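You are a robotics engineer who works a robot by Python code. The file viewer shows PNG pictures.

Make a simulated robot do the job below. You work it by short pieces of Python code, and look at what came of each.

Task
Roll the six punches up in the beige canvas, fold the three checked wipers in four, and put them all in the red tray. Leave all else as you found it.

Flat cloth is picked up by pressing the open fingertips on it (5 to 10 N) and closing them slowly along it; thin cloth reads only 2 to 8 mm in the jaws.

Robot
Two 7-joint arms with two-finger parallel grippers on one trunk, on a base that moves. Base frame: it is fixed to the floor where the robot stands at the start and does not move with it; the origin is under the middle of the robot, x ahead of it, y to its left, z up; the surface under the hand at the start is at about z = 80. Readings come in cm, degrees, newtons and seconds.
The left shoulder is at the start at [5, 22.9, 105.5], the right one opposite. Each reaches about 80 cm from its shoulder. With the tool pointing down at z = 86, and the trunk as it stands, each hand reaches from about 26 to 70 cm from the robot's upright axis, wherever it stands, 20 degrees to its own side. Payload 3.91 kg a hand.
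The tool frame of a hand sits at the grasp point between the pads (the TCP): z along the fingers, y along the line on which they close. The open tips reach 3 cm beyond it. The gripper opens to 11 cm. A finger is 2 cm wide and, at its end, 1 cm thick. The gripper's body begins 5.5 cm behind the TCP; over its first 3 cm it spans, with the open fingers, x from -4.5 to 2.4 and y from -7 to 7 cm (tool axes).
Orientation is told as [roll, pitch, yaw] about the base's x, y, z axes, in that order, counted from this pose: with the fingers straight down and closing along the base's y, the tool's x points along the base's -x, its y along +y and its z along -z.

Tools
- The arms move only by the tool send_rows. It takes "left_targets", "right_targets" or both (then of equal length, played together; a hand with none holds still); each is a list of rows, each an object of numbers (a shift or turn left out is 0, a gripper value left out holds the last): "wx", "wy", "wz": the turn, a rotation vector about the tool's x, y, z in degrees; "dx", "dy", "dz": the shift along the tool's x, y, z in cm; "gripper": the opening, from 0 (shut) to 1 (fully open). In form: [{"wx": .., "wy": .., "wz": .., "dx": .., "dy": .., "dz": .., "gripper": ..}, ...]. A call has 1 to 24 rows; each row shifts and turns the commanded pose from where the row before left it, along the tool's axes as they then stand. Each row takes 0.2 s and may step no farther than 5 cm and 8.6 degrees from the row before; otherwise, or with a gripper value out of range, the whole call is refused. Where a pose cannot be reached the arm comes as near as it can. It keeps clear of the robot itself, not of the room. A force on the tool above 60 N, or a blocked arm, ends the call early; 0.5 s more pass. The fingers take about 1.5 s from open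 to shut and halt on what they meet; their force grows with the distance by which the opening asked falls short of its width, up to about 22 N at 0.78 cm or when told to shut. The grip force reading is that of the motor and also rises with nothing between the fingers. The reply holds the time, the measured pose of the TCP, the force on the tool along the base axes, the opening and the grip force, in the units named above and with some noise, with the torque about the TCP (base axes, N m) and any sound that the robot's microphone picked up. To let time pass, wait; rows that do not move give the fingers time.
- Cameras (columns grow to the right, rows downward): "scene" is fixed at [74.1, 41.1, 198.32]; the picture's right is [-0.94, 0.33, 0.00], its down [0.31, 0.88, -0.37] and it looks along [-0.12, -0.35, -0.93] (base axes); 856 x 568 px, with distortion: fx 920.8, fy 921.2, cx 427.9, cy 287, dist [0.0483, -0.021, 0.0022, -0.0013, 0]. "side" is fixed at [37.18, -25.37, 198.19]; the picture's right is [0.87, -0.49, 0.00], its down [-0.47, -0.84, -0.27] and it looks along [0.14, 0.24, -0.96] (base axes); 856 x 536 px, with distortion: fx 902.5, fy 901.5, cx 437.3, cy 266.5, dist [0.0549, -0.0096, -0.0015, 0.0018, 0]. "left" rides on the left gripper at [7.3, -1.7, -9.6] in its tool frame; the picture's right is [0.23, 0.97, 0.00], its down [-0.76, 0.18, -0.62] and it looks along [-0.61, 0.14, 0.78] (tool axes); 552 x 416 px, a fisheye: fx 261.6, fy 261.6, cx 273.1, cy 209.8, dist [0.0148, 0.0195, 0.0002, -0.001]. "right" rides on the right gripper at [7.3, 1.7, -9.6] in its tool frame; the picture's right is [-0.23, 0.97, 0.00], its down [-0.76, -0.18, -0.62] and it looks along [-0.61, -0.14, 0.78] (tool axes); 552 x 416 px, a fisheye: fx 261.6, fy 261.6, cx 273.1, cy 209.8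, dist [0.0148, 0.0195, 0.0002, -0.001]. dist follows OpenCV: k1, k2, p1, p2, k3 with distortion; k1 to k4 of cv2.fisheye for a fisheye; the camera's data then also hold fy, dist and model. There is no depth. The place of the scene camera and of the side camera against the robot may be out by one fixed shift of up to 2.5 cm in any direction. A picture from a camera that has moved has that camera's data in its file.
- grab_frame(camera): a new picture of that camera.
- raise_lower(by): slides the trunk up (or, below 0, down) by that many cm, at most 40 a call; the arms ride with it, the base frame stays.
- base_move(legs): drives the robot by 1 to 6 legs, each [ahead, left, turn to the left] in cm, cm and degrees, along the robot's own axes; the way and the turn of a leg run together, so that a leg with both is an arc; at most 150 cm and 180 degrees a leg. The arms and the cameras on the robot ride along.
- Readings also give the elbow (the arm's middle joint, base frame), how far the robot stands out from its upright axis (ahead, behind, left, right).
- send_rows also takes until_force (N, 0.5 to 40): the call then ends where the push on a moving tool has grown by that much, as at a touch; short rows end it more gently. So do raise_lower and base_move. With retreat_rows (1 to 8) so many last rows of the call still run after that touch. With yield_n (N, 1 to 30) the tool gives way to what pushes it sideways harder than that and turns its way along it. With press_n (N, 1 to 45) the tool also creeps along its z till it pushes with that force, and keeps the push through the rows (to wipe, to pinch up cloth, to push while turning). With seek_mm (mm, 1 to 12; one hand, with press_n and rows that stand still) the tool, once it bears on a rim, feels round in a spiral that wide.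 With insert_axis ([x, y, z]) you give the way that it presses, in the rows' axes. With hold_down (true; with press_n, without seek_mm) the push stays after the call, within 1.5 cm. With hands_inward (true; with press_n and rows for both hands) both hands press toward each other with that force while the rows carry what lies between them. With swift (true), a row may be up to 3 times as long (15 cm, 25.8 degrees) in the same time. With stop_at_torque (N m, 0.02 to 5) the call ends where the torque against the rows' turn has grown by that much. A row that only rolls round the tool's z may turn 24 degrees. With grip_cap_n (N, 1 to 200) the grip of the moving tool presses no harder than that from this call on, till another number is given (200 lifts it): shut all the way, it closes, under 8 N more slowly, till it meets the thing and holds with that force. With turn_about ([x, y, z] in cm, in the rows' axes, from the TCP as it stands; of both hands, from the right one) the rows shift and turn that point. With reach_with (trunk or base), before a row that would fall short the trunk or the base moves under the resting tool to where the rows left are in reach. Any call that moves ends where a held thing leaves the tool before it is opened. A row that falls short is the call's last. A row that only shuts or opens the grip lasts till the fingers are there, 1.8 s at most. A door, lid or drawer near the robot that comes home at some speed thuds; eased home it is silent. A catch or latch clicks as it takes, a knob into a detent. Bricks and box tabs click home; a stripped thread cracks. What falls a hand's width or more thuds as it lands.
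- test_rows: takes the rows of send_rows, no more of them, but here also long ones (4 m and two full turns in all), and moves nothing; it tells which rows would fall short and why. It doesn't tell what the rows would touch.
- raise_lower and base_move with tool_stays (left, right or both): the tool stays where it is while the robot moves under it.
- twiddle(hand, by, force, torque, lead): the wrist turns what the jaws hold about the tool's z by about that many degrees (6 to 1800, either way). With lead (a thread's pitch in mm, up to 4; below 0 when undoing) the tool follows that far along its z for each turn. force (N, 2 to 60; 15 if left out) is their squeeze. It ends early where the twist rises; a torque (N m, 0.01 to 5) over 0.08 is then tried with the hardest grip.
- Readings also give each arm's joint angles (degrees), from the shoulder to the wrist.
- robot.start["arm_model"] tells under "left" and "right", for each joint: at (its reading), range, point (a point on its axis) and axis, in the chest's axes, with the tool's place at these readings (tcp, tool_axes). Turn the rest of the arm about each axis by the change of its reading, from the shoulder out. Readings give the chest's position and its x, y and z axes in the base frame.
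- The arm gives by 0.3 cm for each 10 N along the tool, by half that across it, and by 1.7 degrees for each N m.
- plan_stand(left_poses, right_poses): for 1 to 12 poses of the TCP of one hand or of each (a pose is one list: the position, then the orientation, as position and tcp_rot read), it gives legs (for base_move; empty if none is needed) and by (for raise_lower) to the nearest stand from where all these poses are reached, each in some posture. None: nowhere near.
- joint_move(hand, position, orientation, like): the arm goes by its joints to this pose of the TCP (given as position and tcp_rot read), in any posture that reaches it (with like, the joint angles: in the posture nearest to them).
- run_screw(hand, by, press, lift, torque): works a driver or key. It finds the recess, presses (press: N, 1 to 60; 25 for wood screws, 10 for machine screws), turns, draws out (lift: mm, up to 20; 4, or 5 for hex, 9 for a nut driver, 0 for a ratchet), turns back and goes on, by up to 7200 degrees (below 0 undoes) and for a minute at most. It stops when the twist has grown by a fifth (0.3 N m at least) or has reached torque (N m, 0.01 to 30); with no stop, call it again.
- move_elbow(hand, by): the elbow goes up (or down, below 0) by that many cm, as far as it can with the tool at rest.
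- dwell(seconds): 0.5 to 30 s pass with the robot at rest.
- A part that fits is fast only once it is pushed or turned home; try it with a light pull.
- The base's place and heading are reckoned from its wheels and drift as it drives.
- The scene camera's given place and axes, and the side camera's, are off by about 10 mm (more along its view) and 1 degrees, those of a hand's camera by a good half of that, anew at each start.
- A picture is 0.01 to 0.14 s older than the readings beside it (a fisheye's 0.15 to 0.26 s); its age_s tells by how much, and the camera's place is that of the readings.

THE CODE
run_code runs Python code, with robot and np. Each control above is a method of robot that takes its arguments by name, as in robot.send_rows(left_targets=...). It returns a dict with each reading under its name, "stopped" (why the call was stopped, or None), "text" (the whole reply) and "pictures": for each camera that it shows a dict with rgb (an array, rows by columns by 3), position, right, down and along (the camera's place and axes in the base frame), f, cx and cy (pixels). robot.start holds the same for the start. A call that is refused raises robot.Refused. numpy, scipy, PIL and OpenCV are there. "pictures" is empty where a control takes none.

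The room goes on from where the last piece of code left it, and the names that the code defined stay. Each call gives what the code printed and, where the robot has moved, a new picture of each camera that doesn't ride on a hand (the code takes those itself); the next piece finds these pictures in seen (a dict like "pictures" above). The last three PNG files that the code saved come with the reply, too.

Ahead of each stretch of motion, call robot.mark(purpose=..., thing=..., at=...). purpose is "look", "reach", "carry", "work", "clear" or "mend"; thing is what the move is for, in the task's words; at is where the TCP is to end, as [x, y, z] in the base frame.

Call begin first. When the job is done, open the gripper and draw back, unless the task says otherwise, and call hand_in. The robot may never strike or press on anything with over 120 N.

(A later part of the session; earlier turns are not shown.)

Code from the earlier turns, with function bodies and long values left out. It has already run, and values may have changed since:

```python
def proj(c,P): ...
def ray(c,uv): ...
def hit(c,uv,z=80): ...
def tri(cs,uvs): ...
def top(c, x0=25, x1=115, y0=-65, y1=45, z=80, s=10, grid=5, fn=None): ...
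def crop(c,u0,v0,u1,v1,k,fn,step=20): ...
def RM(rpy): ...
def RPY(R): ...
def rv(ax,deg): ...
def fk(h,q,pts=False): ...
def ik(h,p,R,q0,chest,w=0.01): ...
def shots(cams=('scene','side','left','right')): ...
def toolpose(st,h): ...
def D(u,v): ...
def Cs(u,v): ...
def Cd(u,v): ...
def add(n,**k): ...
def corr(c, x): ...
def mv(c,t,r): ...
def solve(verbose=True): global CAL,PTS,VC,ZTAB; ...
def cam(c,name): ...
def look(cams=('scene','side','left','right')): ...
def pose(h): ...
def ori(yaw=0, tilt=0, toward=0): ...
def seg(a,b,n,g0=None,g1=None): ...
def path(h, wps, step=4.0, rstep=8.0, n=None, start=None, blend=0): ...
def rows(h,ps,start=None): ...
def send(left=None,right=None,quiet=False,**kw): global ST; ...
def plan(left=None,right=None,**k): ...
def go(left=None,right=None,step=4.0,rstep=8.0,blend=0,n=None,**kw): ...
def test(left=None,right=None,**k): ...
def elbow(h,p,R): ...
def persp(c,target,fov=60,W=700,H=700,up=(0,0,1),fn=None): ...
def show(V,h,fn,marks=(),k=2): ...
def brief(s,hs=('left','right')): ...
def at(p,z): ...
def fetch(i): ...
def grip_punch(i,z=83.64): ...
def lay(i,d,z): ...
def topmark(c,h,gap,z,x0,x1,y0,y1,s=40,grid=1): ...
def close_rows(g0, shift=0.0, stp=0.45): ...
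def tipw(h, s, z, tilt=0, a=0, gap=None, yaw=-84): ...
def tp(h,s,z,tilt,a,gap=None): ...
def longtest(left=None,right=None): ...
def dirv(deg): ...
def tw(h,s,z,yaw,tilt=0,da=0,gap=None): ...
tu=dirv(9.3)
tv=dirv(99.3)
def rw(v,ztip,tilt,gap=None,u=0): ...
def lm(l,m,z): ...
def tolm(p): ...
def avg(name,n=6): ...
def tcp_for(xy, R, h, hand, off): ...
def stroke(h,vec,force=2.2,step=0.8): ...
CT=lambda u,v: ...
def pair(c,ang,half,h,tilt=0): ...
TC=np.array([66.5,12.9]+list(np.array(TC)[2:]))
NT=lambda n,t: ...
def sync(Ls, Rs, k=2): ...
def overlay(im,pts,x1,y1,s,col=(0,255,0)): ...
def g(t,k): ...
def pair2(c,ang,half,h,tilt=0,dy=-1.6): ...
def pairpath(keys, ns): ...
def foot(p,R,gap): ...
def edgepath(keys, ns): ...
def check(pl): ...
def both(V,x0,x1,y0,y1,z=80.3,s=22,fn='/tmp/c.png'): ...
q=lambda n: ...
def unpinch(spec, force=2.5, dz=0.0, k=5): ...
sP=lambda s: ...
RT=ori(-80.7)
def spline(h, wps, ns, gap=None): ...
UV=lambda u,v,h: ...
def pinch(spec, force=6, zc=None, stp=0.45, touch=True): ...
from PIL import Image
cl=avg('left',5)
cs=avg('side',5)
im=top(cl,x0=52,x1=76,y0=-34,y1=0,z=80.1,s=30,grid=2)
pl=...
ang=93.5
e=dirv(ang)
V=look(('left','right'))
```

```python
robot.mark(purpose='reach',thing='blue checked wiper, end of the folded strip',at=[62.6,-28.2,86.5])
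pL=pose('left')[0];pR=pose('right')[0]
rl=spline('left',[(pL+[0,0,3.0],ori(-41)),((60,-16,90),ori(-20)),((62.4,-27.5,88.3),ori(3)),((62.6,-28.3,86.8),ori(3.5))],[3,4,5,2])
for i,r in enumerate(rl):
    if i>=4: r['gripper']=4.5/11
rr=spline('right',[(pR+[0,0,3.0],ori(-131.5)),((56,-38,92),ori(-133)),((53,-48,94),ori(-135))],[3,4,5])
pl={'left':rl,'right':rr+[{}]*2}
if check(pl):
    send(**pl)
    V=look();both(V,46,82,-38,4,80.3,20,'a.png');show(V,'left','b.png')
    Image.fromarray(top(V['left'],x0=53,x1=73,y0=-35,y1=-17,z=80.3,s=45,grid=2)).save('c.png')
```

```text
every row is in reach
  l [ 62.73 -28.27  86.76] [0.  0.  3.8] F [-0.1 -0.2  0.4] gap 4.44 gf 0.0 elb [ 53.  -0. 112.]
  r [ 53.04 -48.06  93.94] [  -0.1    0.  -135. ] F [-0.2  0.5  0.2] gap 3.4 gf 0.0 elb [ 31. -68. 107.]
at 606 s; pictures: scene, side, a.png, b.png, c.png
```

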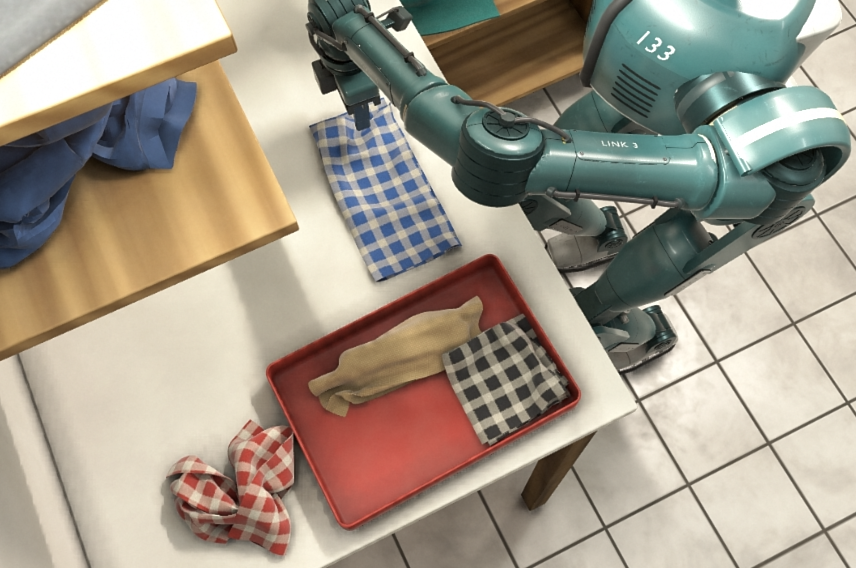

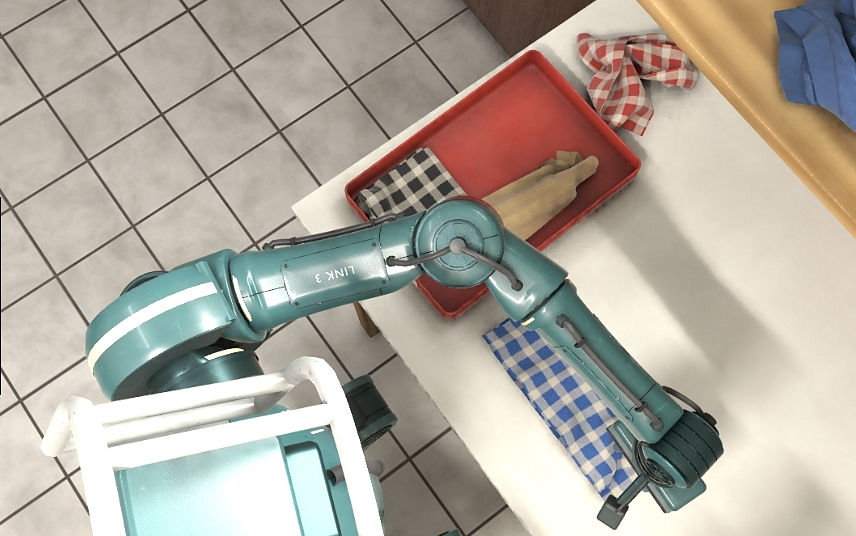

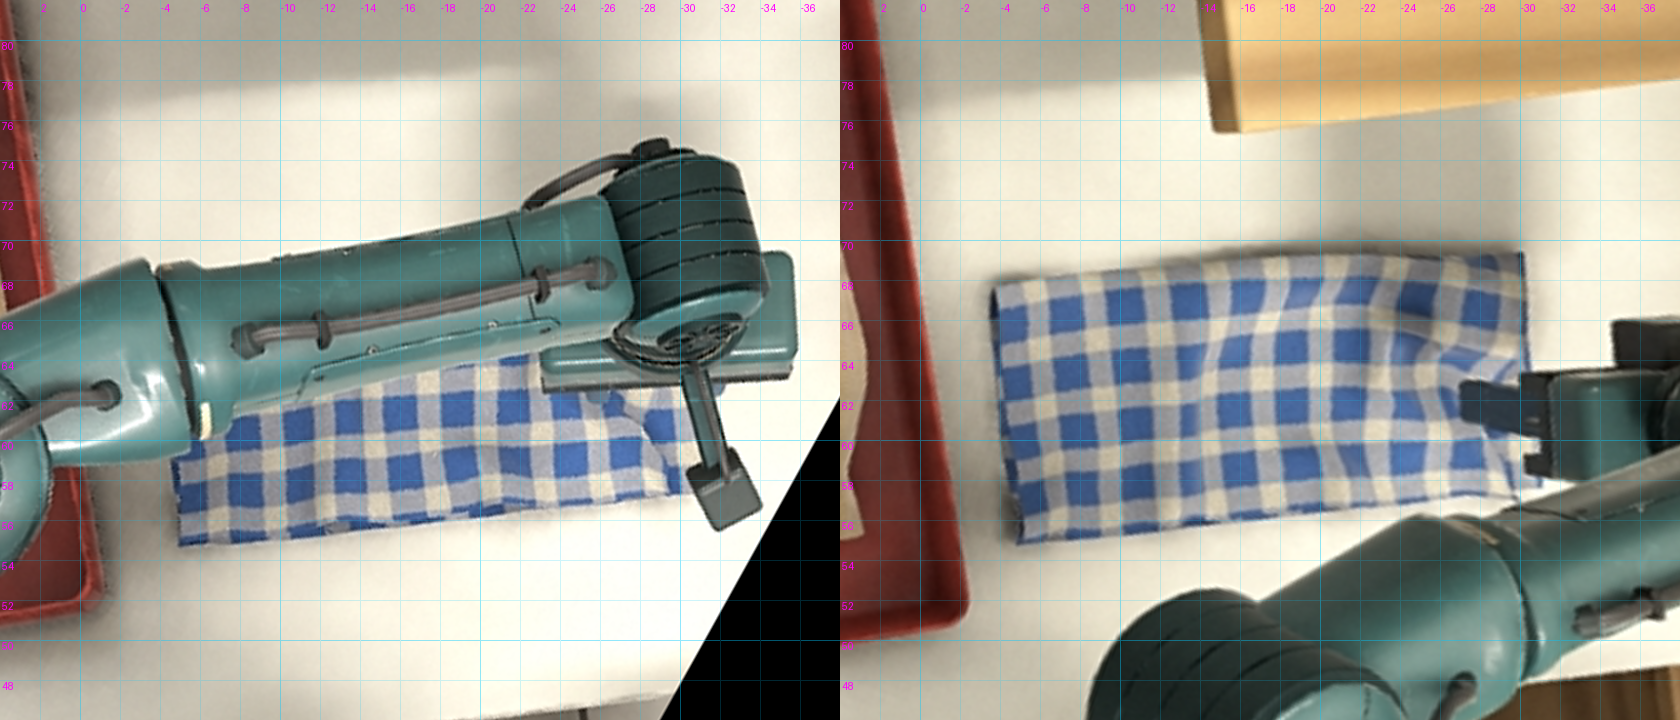

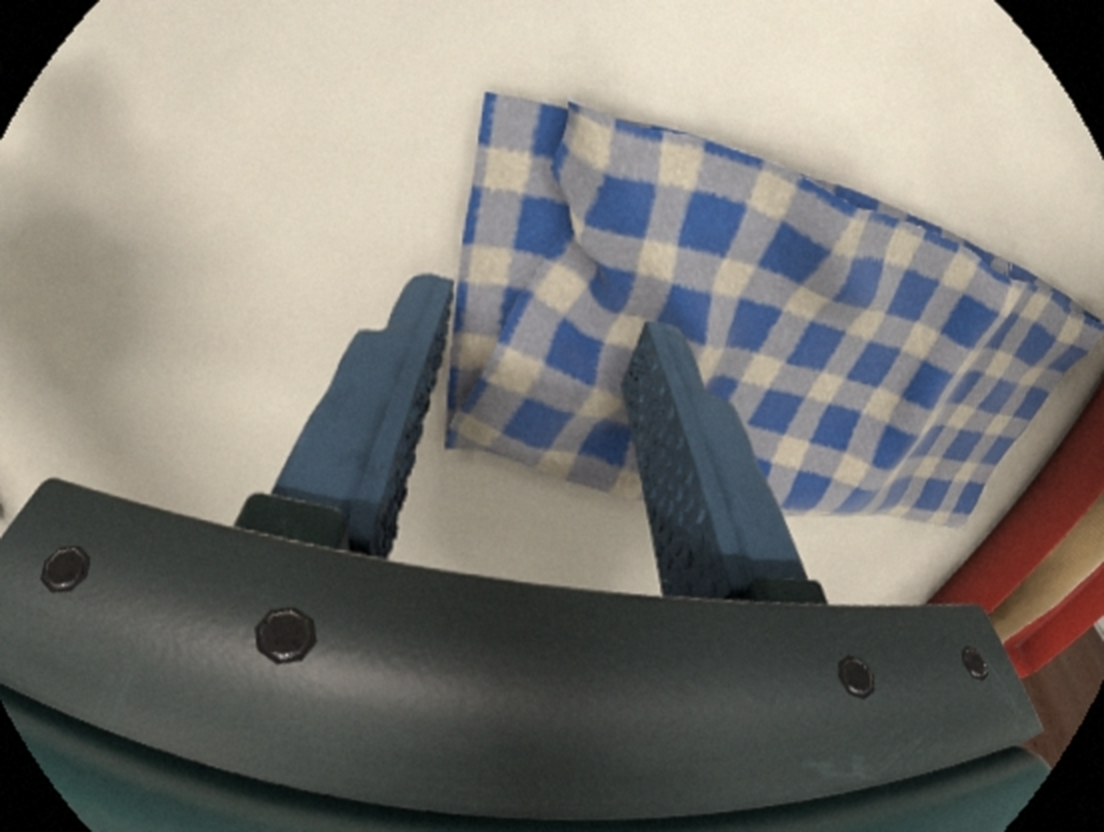

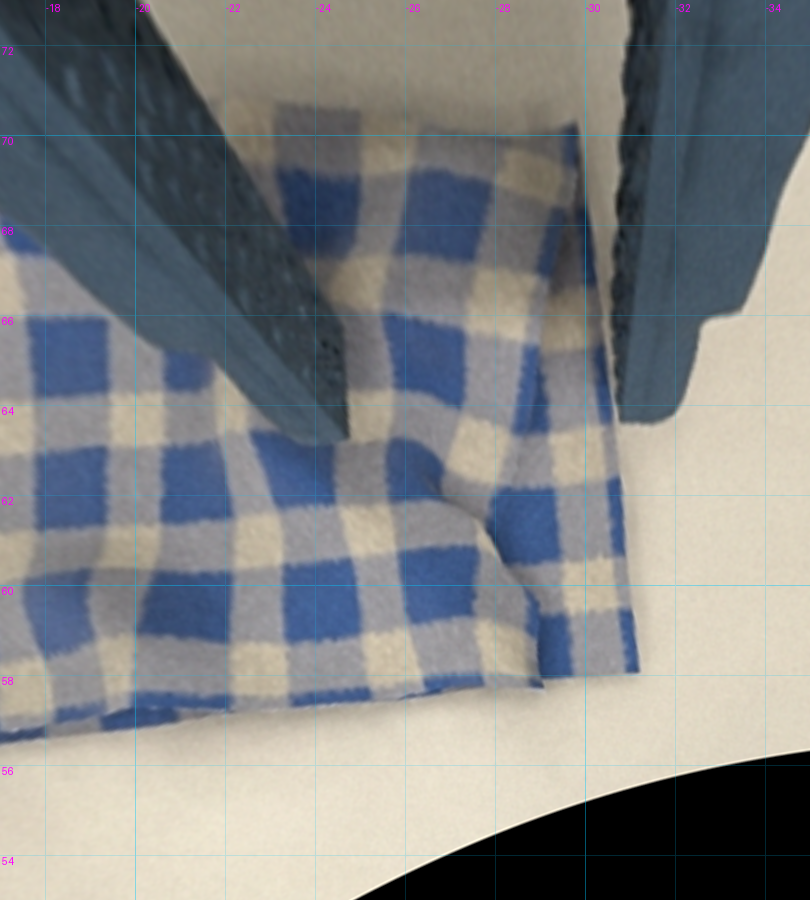

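```python
RS=ori(6);cS=np.array([63.4,-27.05])
robot.mark(purpose='reach',thing='blue checked wiper, end of the folded strip',at=[63.4,-27.05,83.4])
go(left=[(at(cS,84.8),RS)],step=1.0,quiet=True)
V=look(('left',))
im=top(V['left'],x0=55,x1=72,y0=-34,y1=-18,z=80.3,s=45,grid=2)
im=overlay(im,foot(at(cS,83),RS,4.45),72,-18,45);Image.fromarray(im).save('c.png');show(V,'left','b.png')
```

```text
at 607 s; pictures: scene, side, c.png, b.png
```

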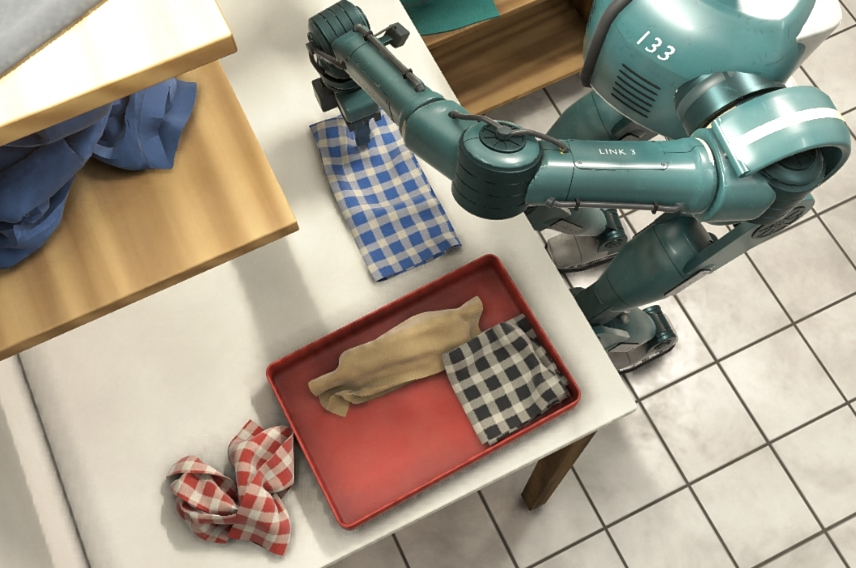

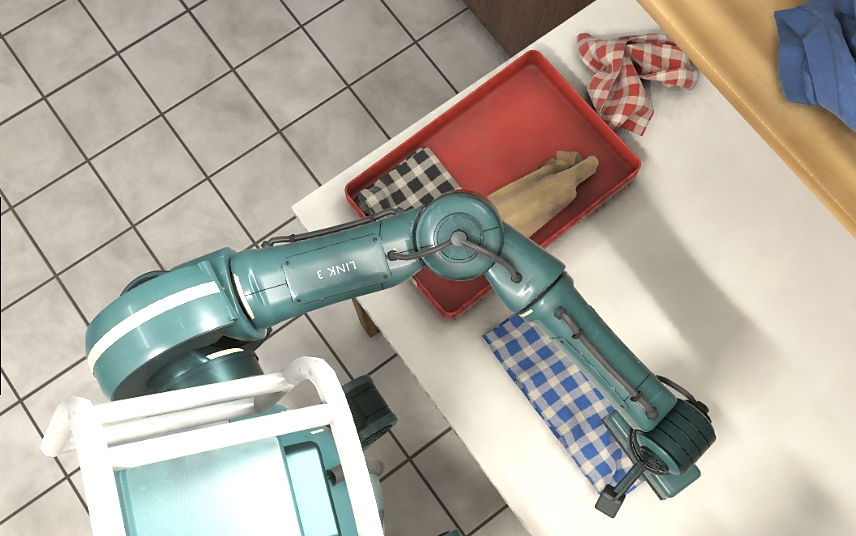

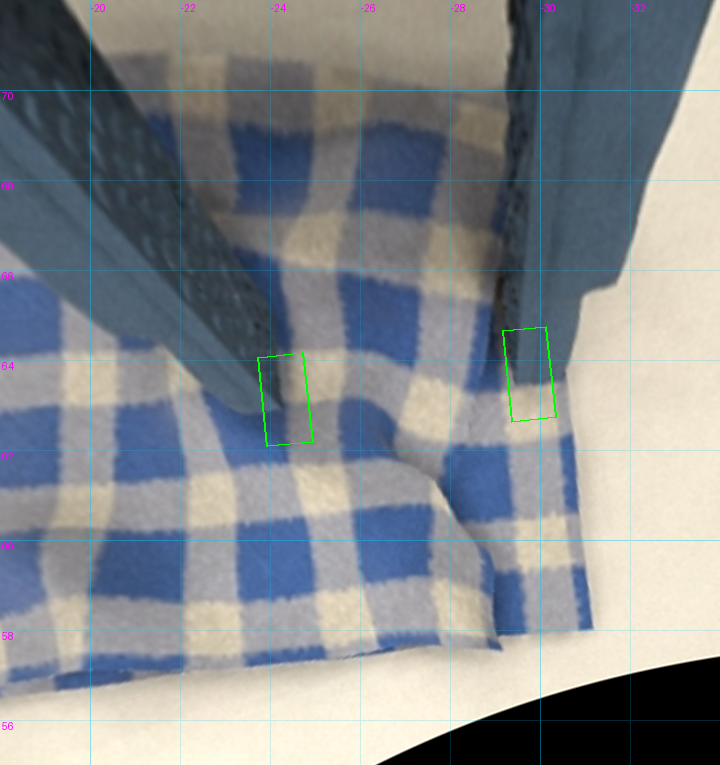

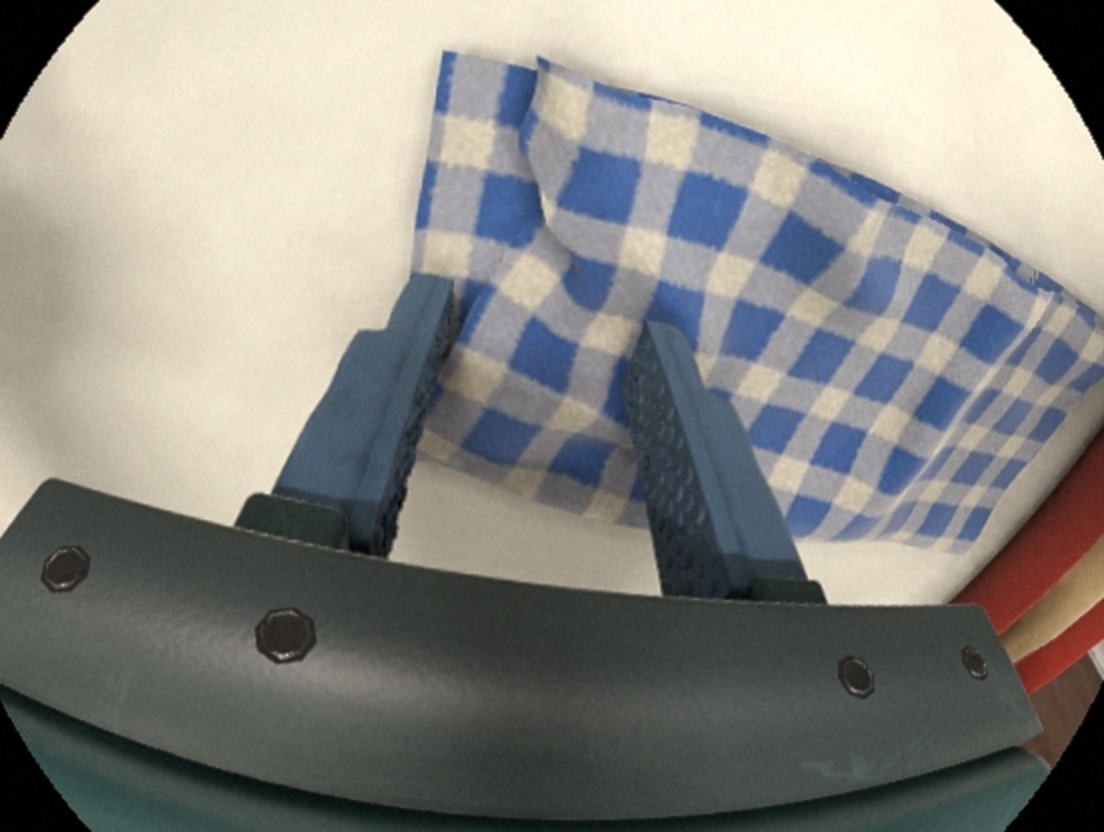

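```python
pinch({'left':(cS,RS,4.45,2.0*dirv(96))},force=7)
V=look();show(V,'left','b.png');both(V,46,82,-38,4,80.3,20,'a.png')
```

```text
l [ 63.16 -25.22  83.44] [-0.1 -0.2  6. ] F [ 0.4 -2.1  5.9] gap 0.41 gf 4.7 elb [ 54.   2. 111.]
at 611 s; pictures: scene, side, b.png, a.png
```

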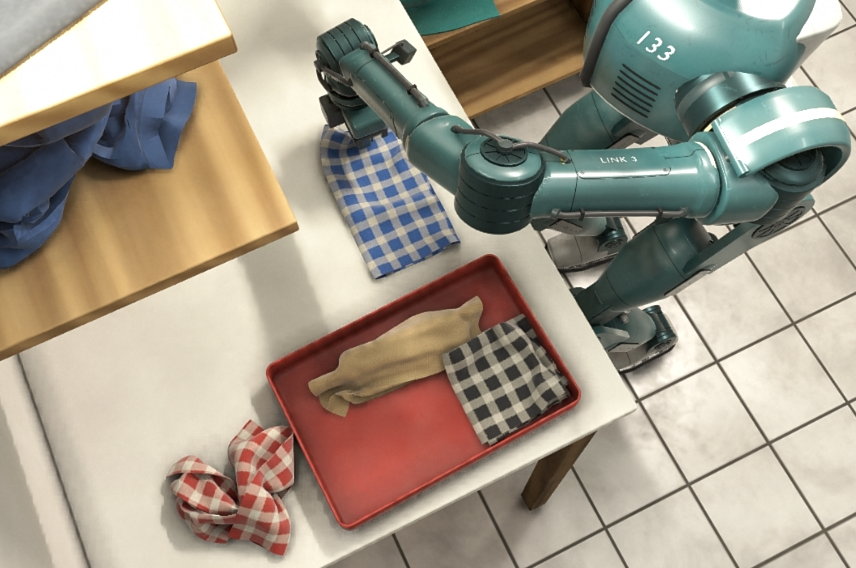

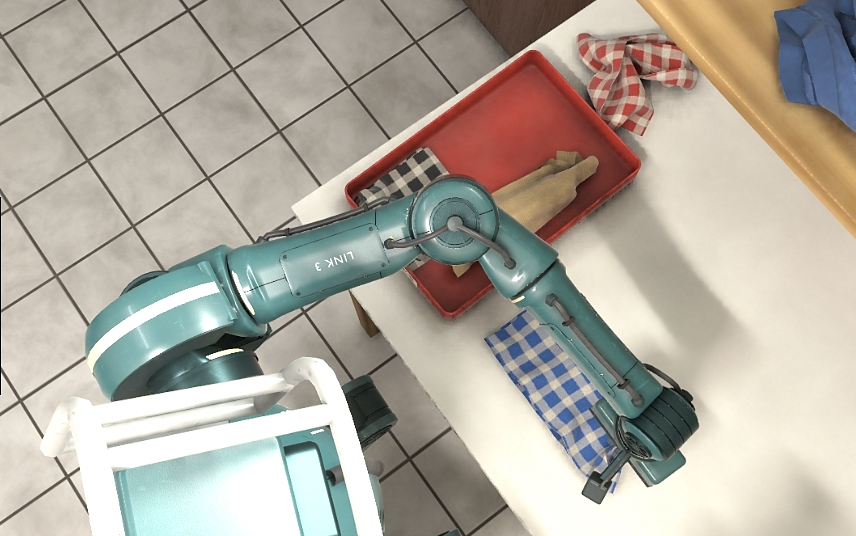

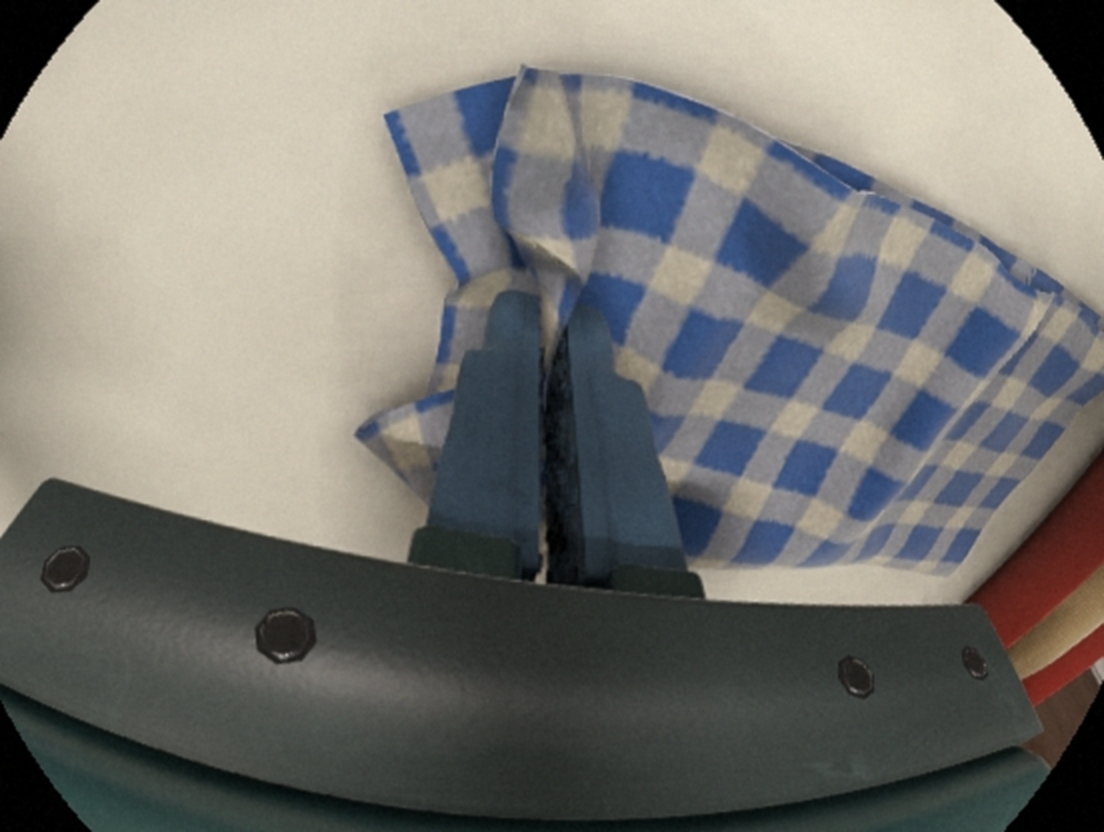

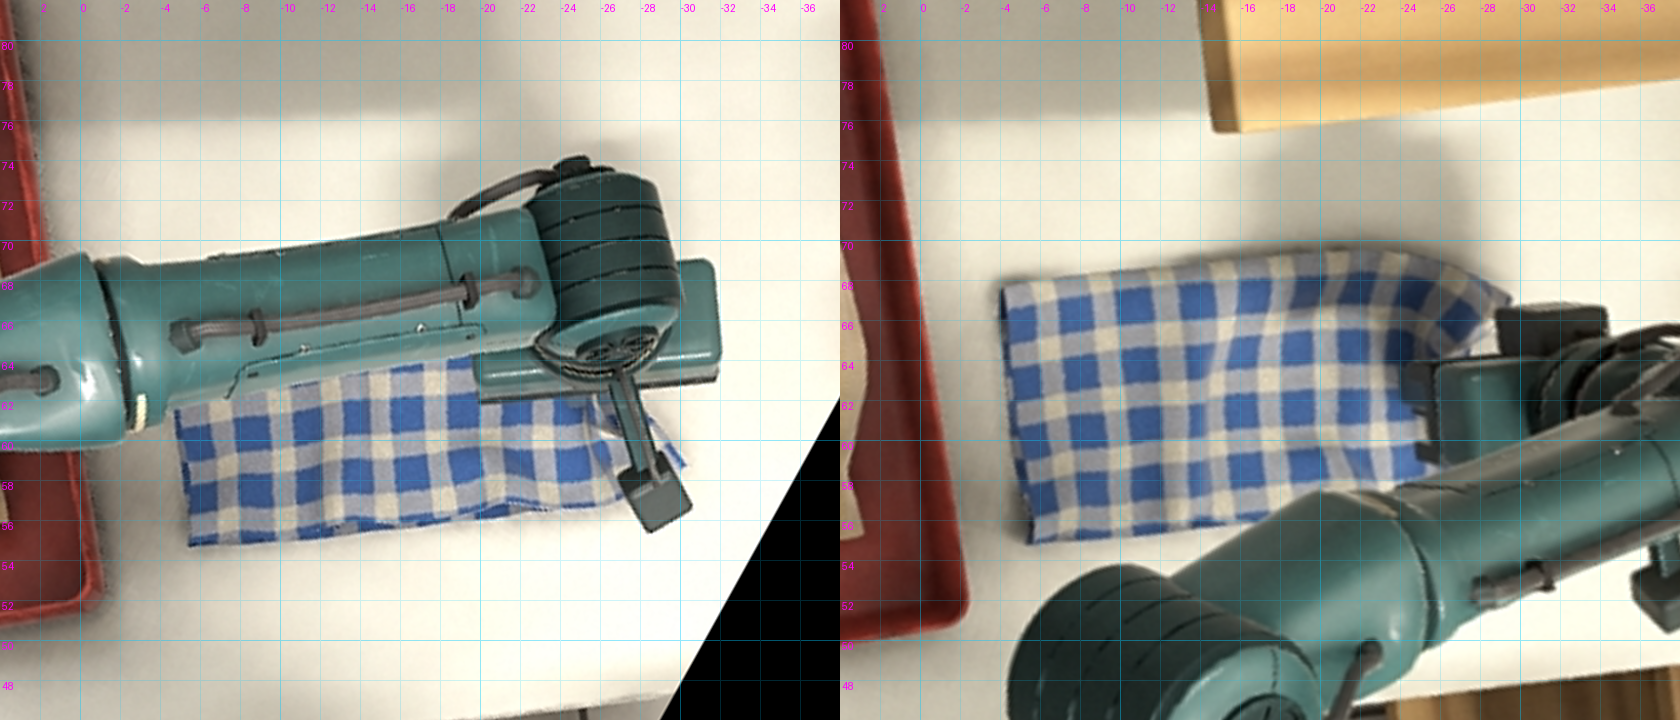

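```python
send(left=[{'gripper':0.083},{},{'gripper':0.0},{},{}],press_n=7)
V=look(('left',));crop(V['left'],170,20,370,260,5,'b.png')
```

```text
l [ 63.16 -25.14  83.44] [-0.2 -0.3  6.1] F [-1.1  0.3  8.7] gap 0.33 gf 16.0 elb [ 54.   2. 111.]
at 613 s; pictures: scene, side, b.png
```

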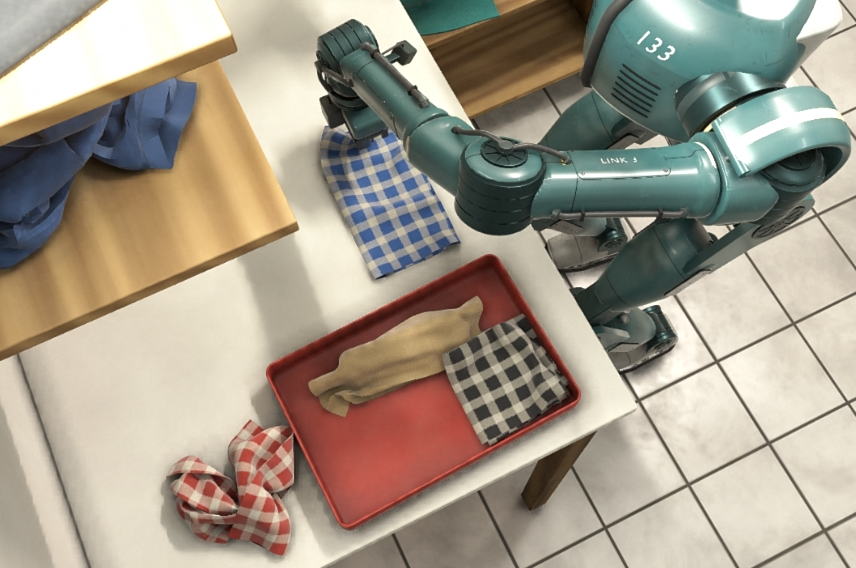

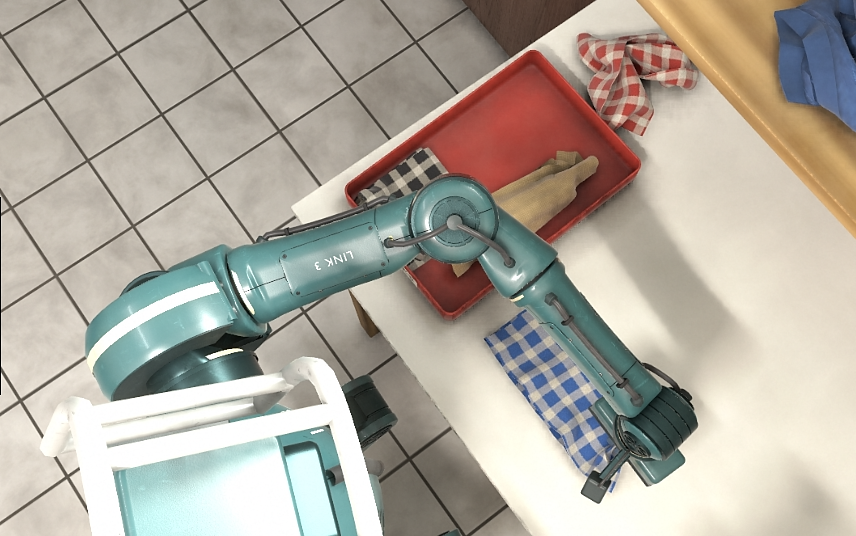

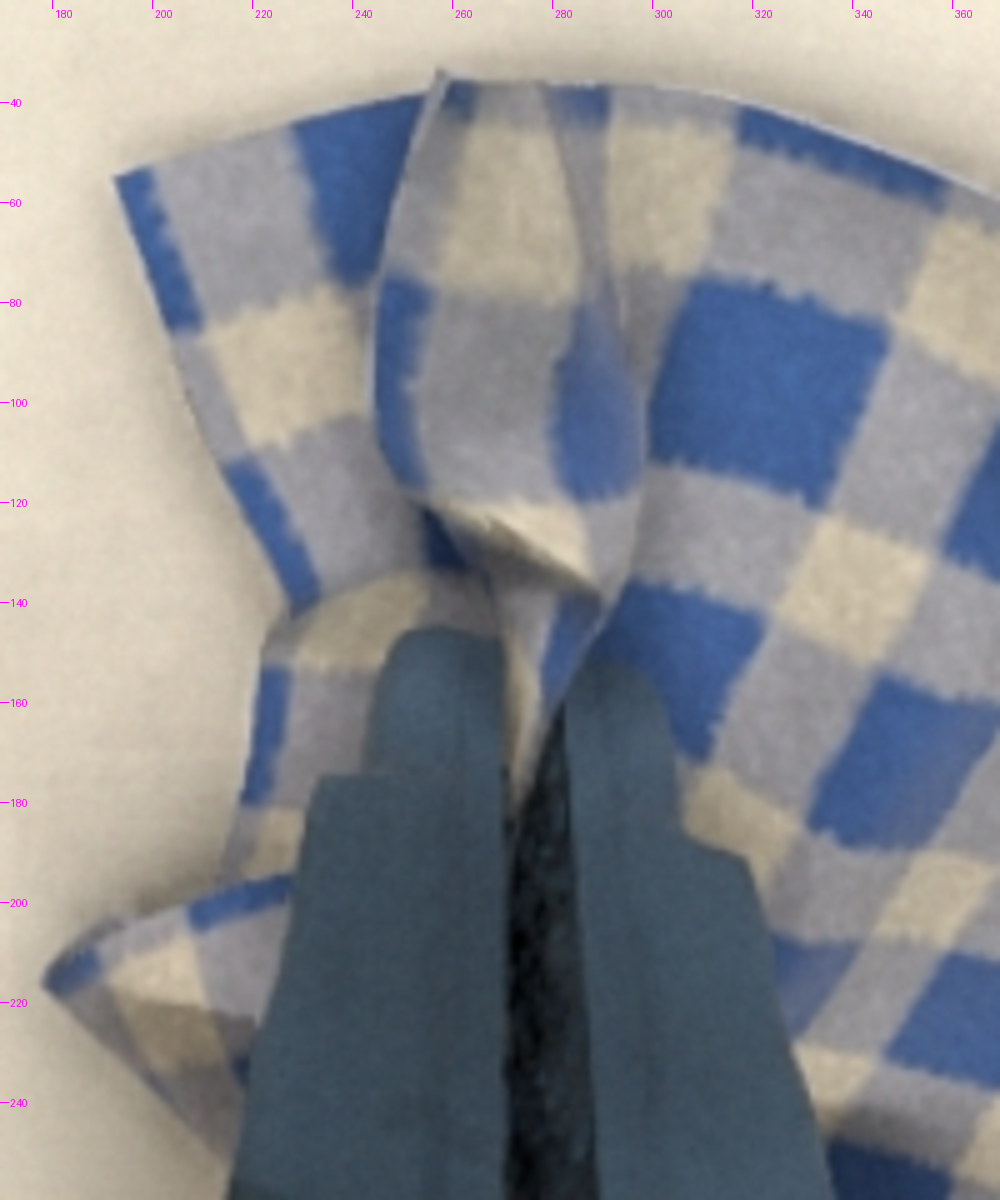

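```python
robot.mark(purpose='carry',thing='blue checked wiper',at=[round(float(x),1) for x in UV(2.5,3.4,24.5)])
go(left=[((63.05,-24.2,90),None)],step=1.7)
V=look();show(V,'left','b.png');show(V,'right','c.png');crop(V['scene'],280,40,480,300,4,'a.png')
```

```text
l [ 63.04 -24.16  89.7 ] [-0.3 -0.2  6. ] F [-0.2 -0.1  0.3] gap 0.33 gf 16.0 elb [ 54.   4. 114.]
at 614 s; pictures: scene, side, b.png, c.png, a.png
```

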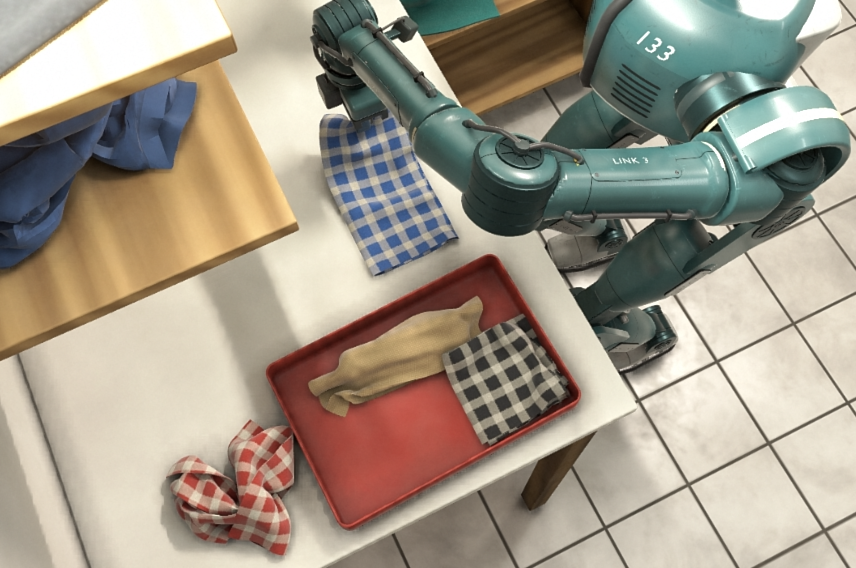

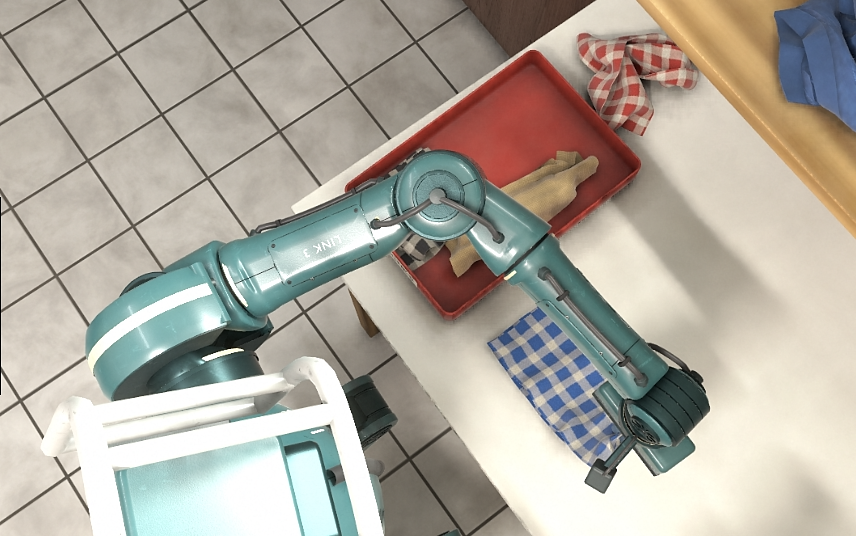

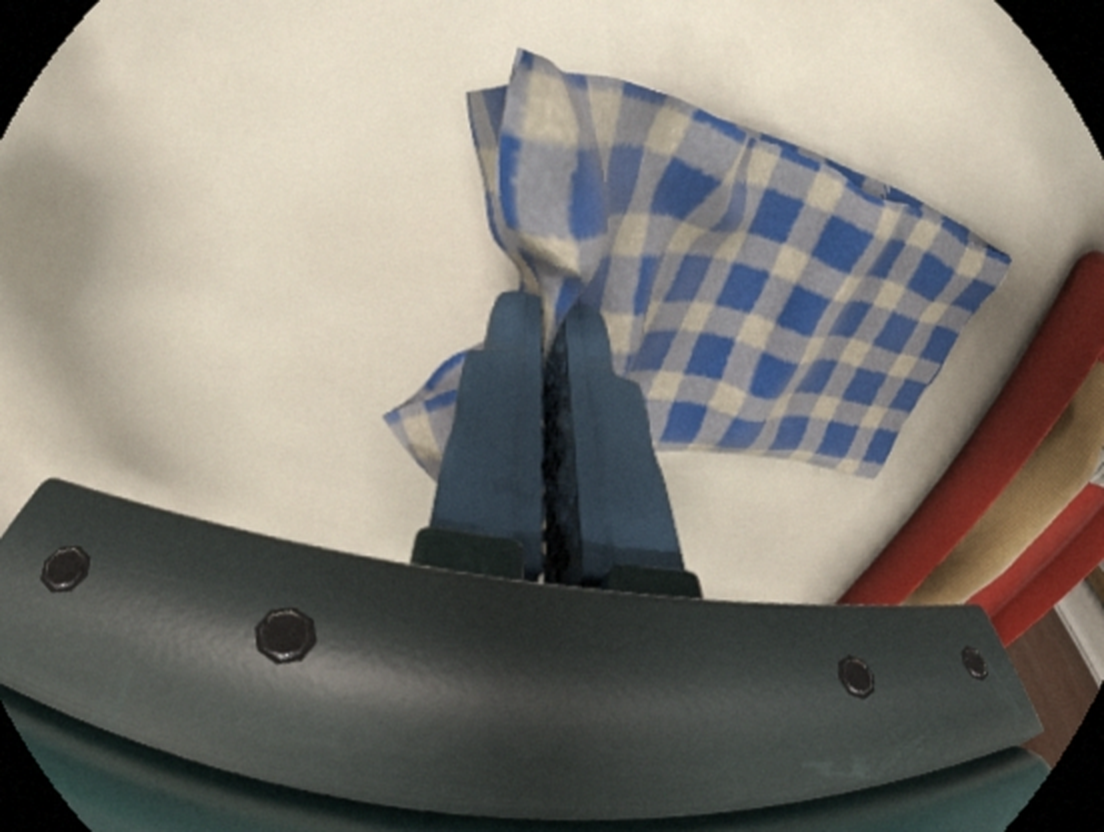

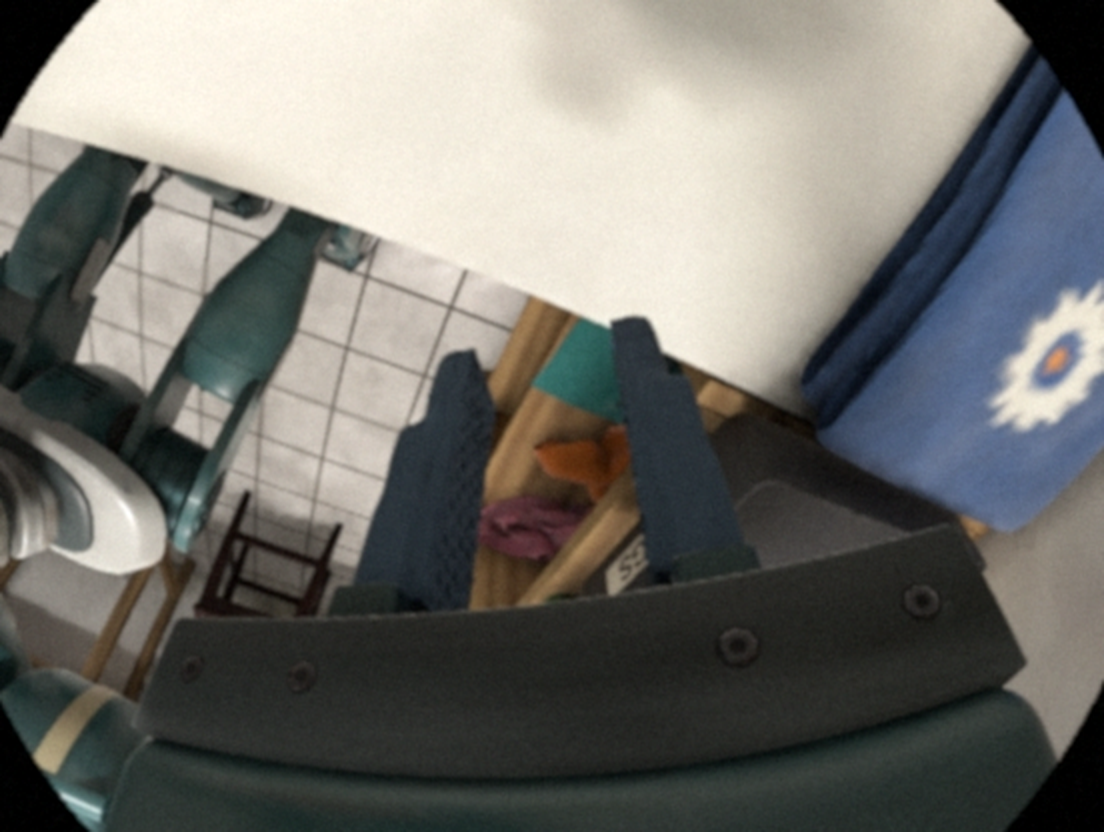

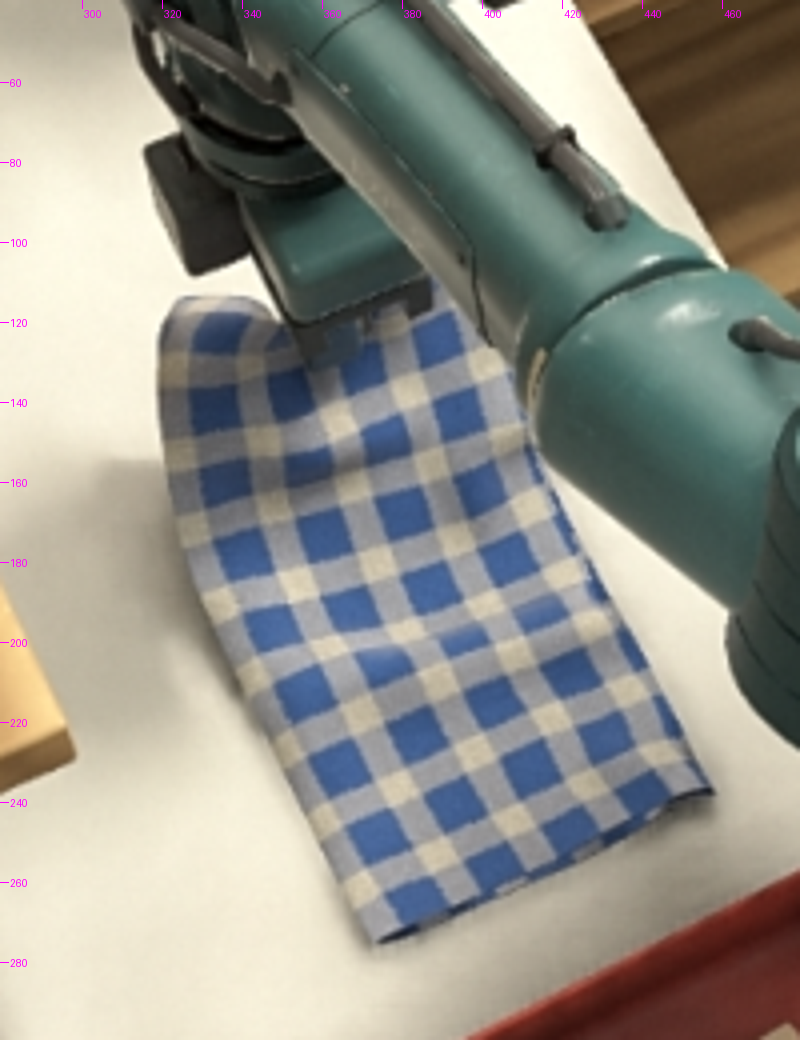

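```python
print(RT,TC,tu,tv)
u0=2.3;v0=3.4
w=[((62.6,-18,101),ori(0)),((62.6,-9,108.3),ori(-22)),((65.5,6,108.8),ori(-58)),(UV(u0,v0,24),RT)]
t=rows('left',[(np.array(p,float),R,None) for p,R in w+[(UV(u0,v0,21),RT),(UV(u0+7,v0,14.5),RT),(UV(u0+14.5,v0,7.6),RT),(UV(u0+5.5,v0,1.3),RT)]])
print(robot.test_rows(left_targets=t)['text'][:900])
print(UV(u0,v0,24),UV(u0+14.5,v0,7.6))
im=top(V['side'],x0=46,x1=90,y0=-4,y1=32,z=80.6,s=24,grid=2)
im=overlay(im,[[CT(u0,v0-6.3),CT(u0+13,v0-6.3),CT(u0+13,v0+6.3),CT(u0,v0+6.3),CT(u0,v0-6.3)],[CT(-15.8,-10.4),CT(15.8,-10.4),CT(15.8,10.4),CT(-15.8,10.4),CT(-15.8,-10.4)]],90,32,24);Image.fromarray(im).save('a.png')
```

```text
[[-0.16  0.99  0.  ]
 [ 0.99  0.16  0.  ]
 [-0.    0.   -1.  ]] [66.5 12.9  0. ] [0.99 0.16 0.  ] [-0.16  0.99  0.  ]
every row is in reach
[ 68.22  16.63 107.6 ] [82.53 18.97 91.2 ]
at 614 s; pictures: scene, side, a.png
```

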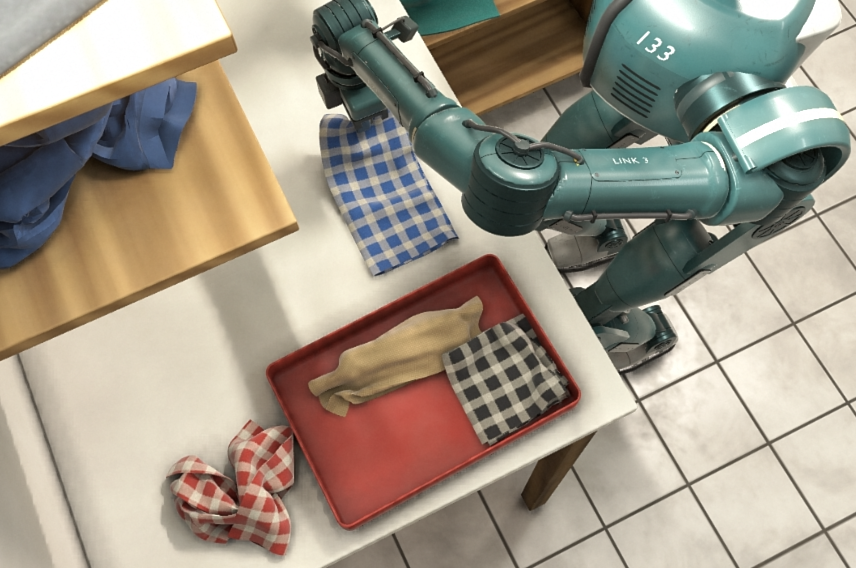

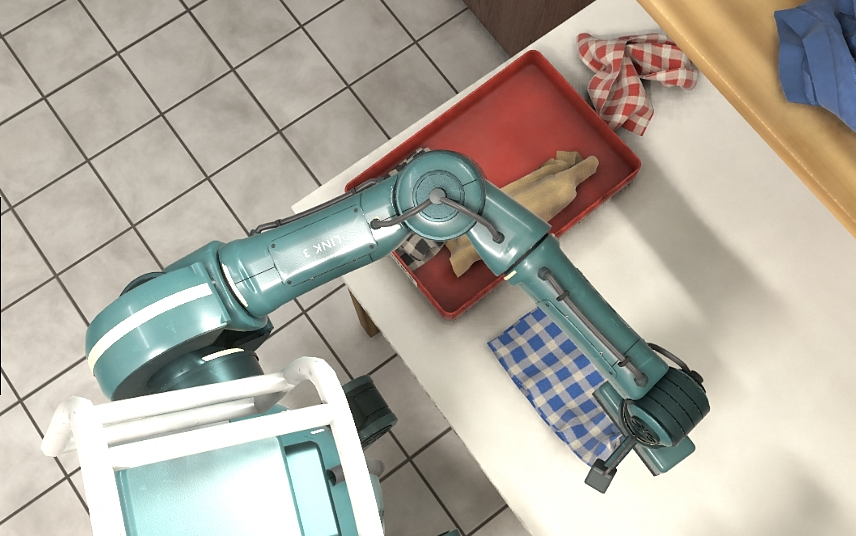

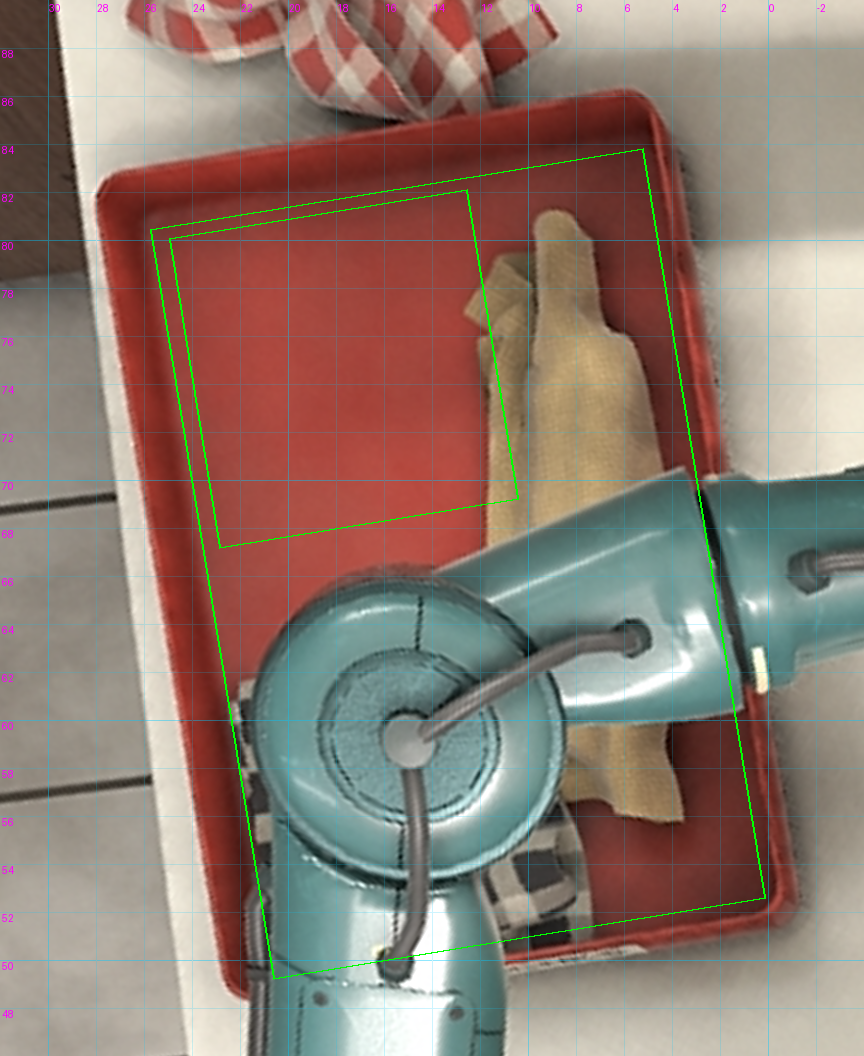

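```python
u0=2.0;v0=3.6
r=spline('left',[((62.6,-18,101),ori(1)),((62.6,-9,108.3),ori(-20)),((65.3,6,108.8),ori(-57)),(UV(u0,v0,23.5),RT)],[5,5,6,7])
if check({'left':r}):
    send(left=r)
    V=look();show(V,'left','b.png');crop(V['scene'],260,230,600,540,3.5,'a.png');crop(V['side'],340,20,680,330,3.5,'c.png')
```

```text
every row is in reach
  l [ 67.94  16.68 107.21] [ -0.1   0.4 -80.7] F [-0.1 -0.2  0. ] gap 0.33 gf 15.5 elb [ 43.  30. 116.]
at 621 s; pictures: scene, side, b.png, a.png, c.png
```

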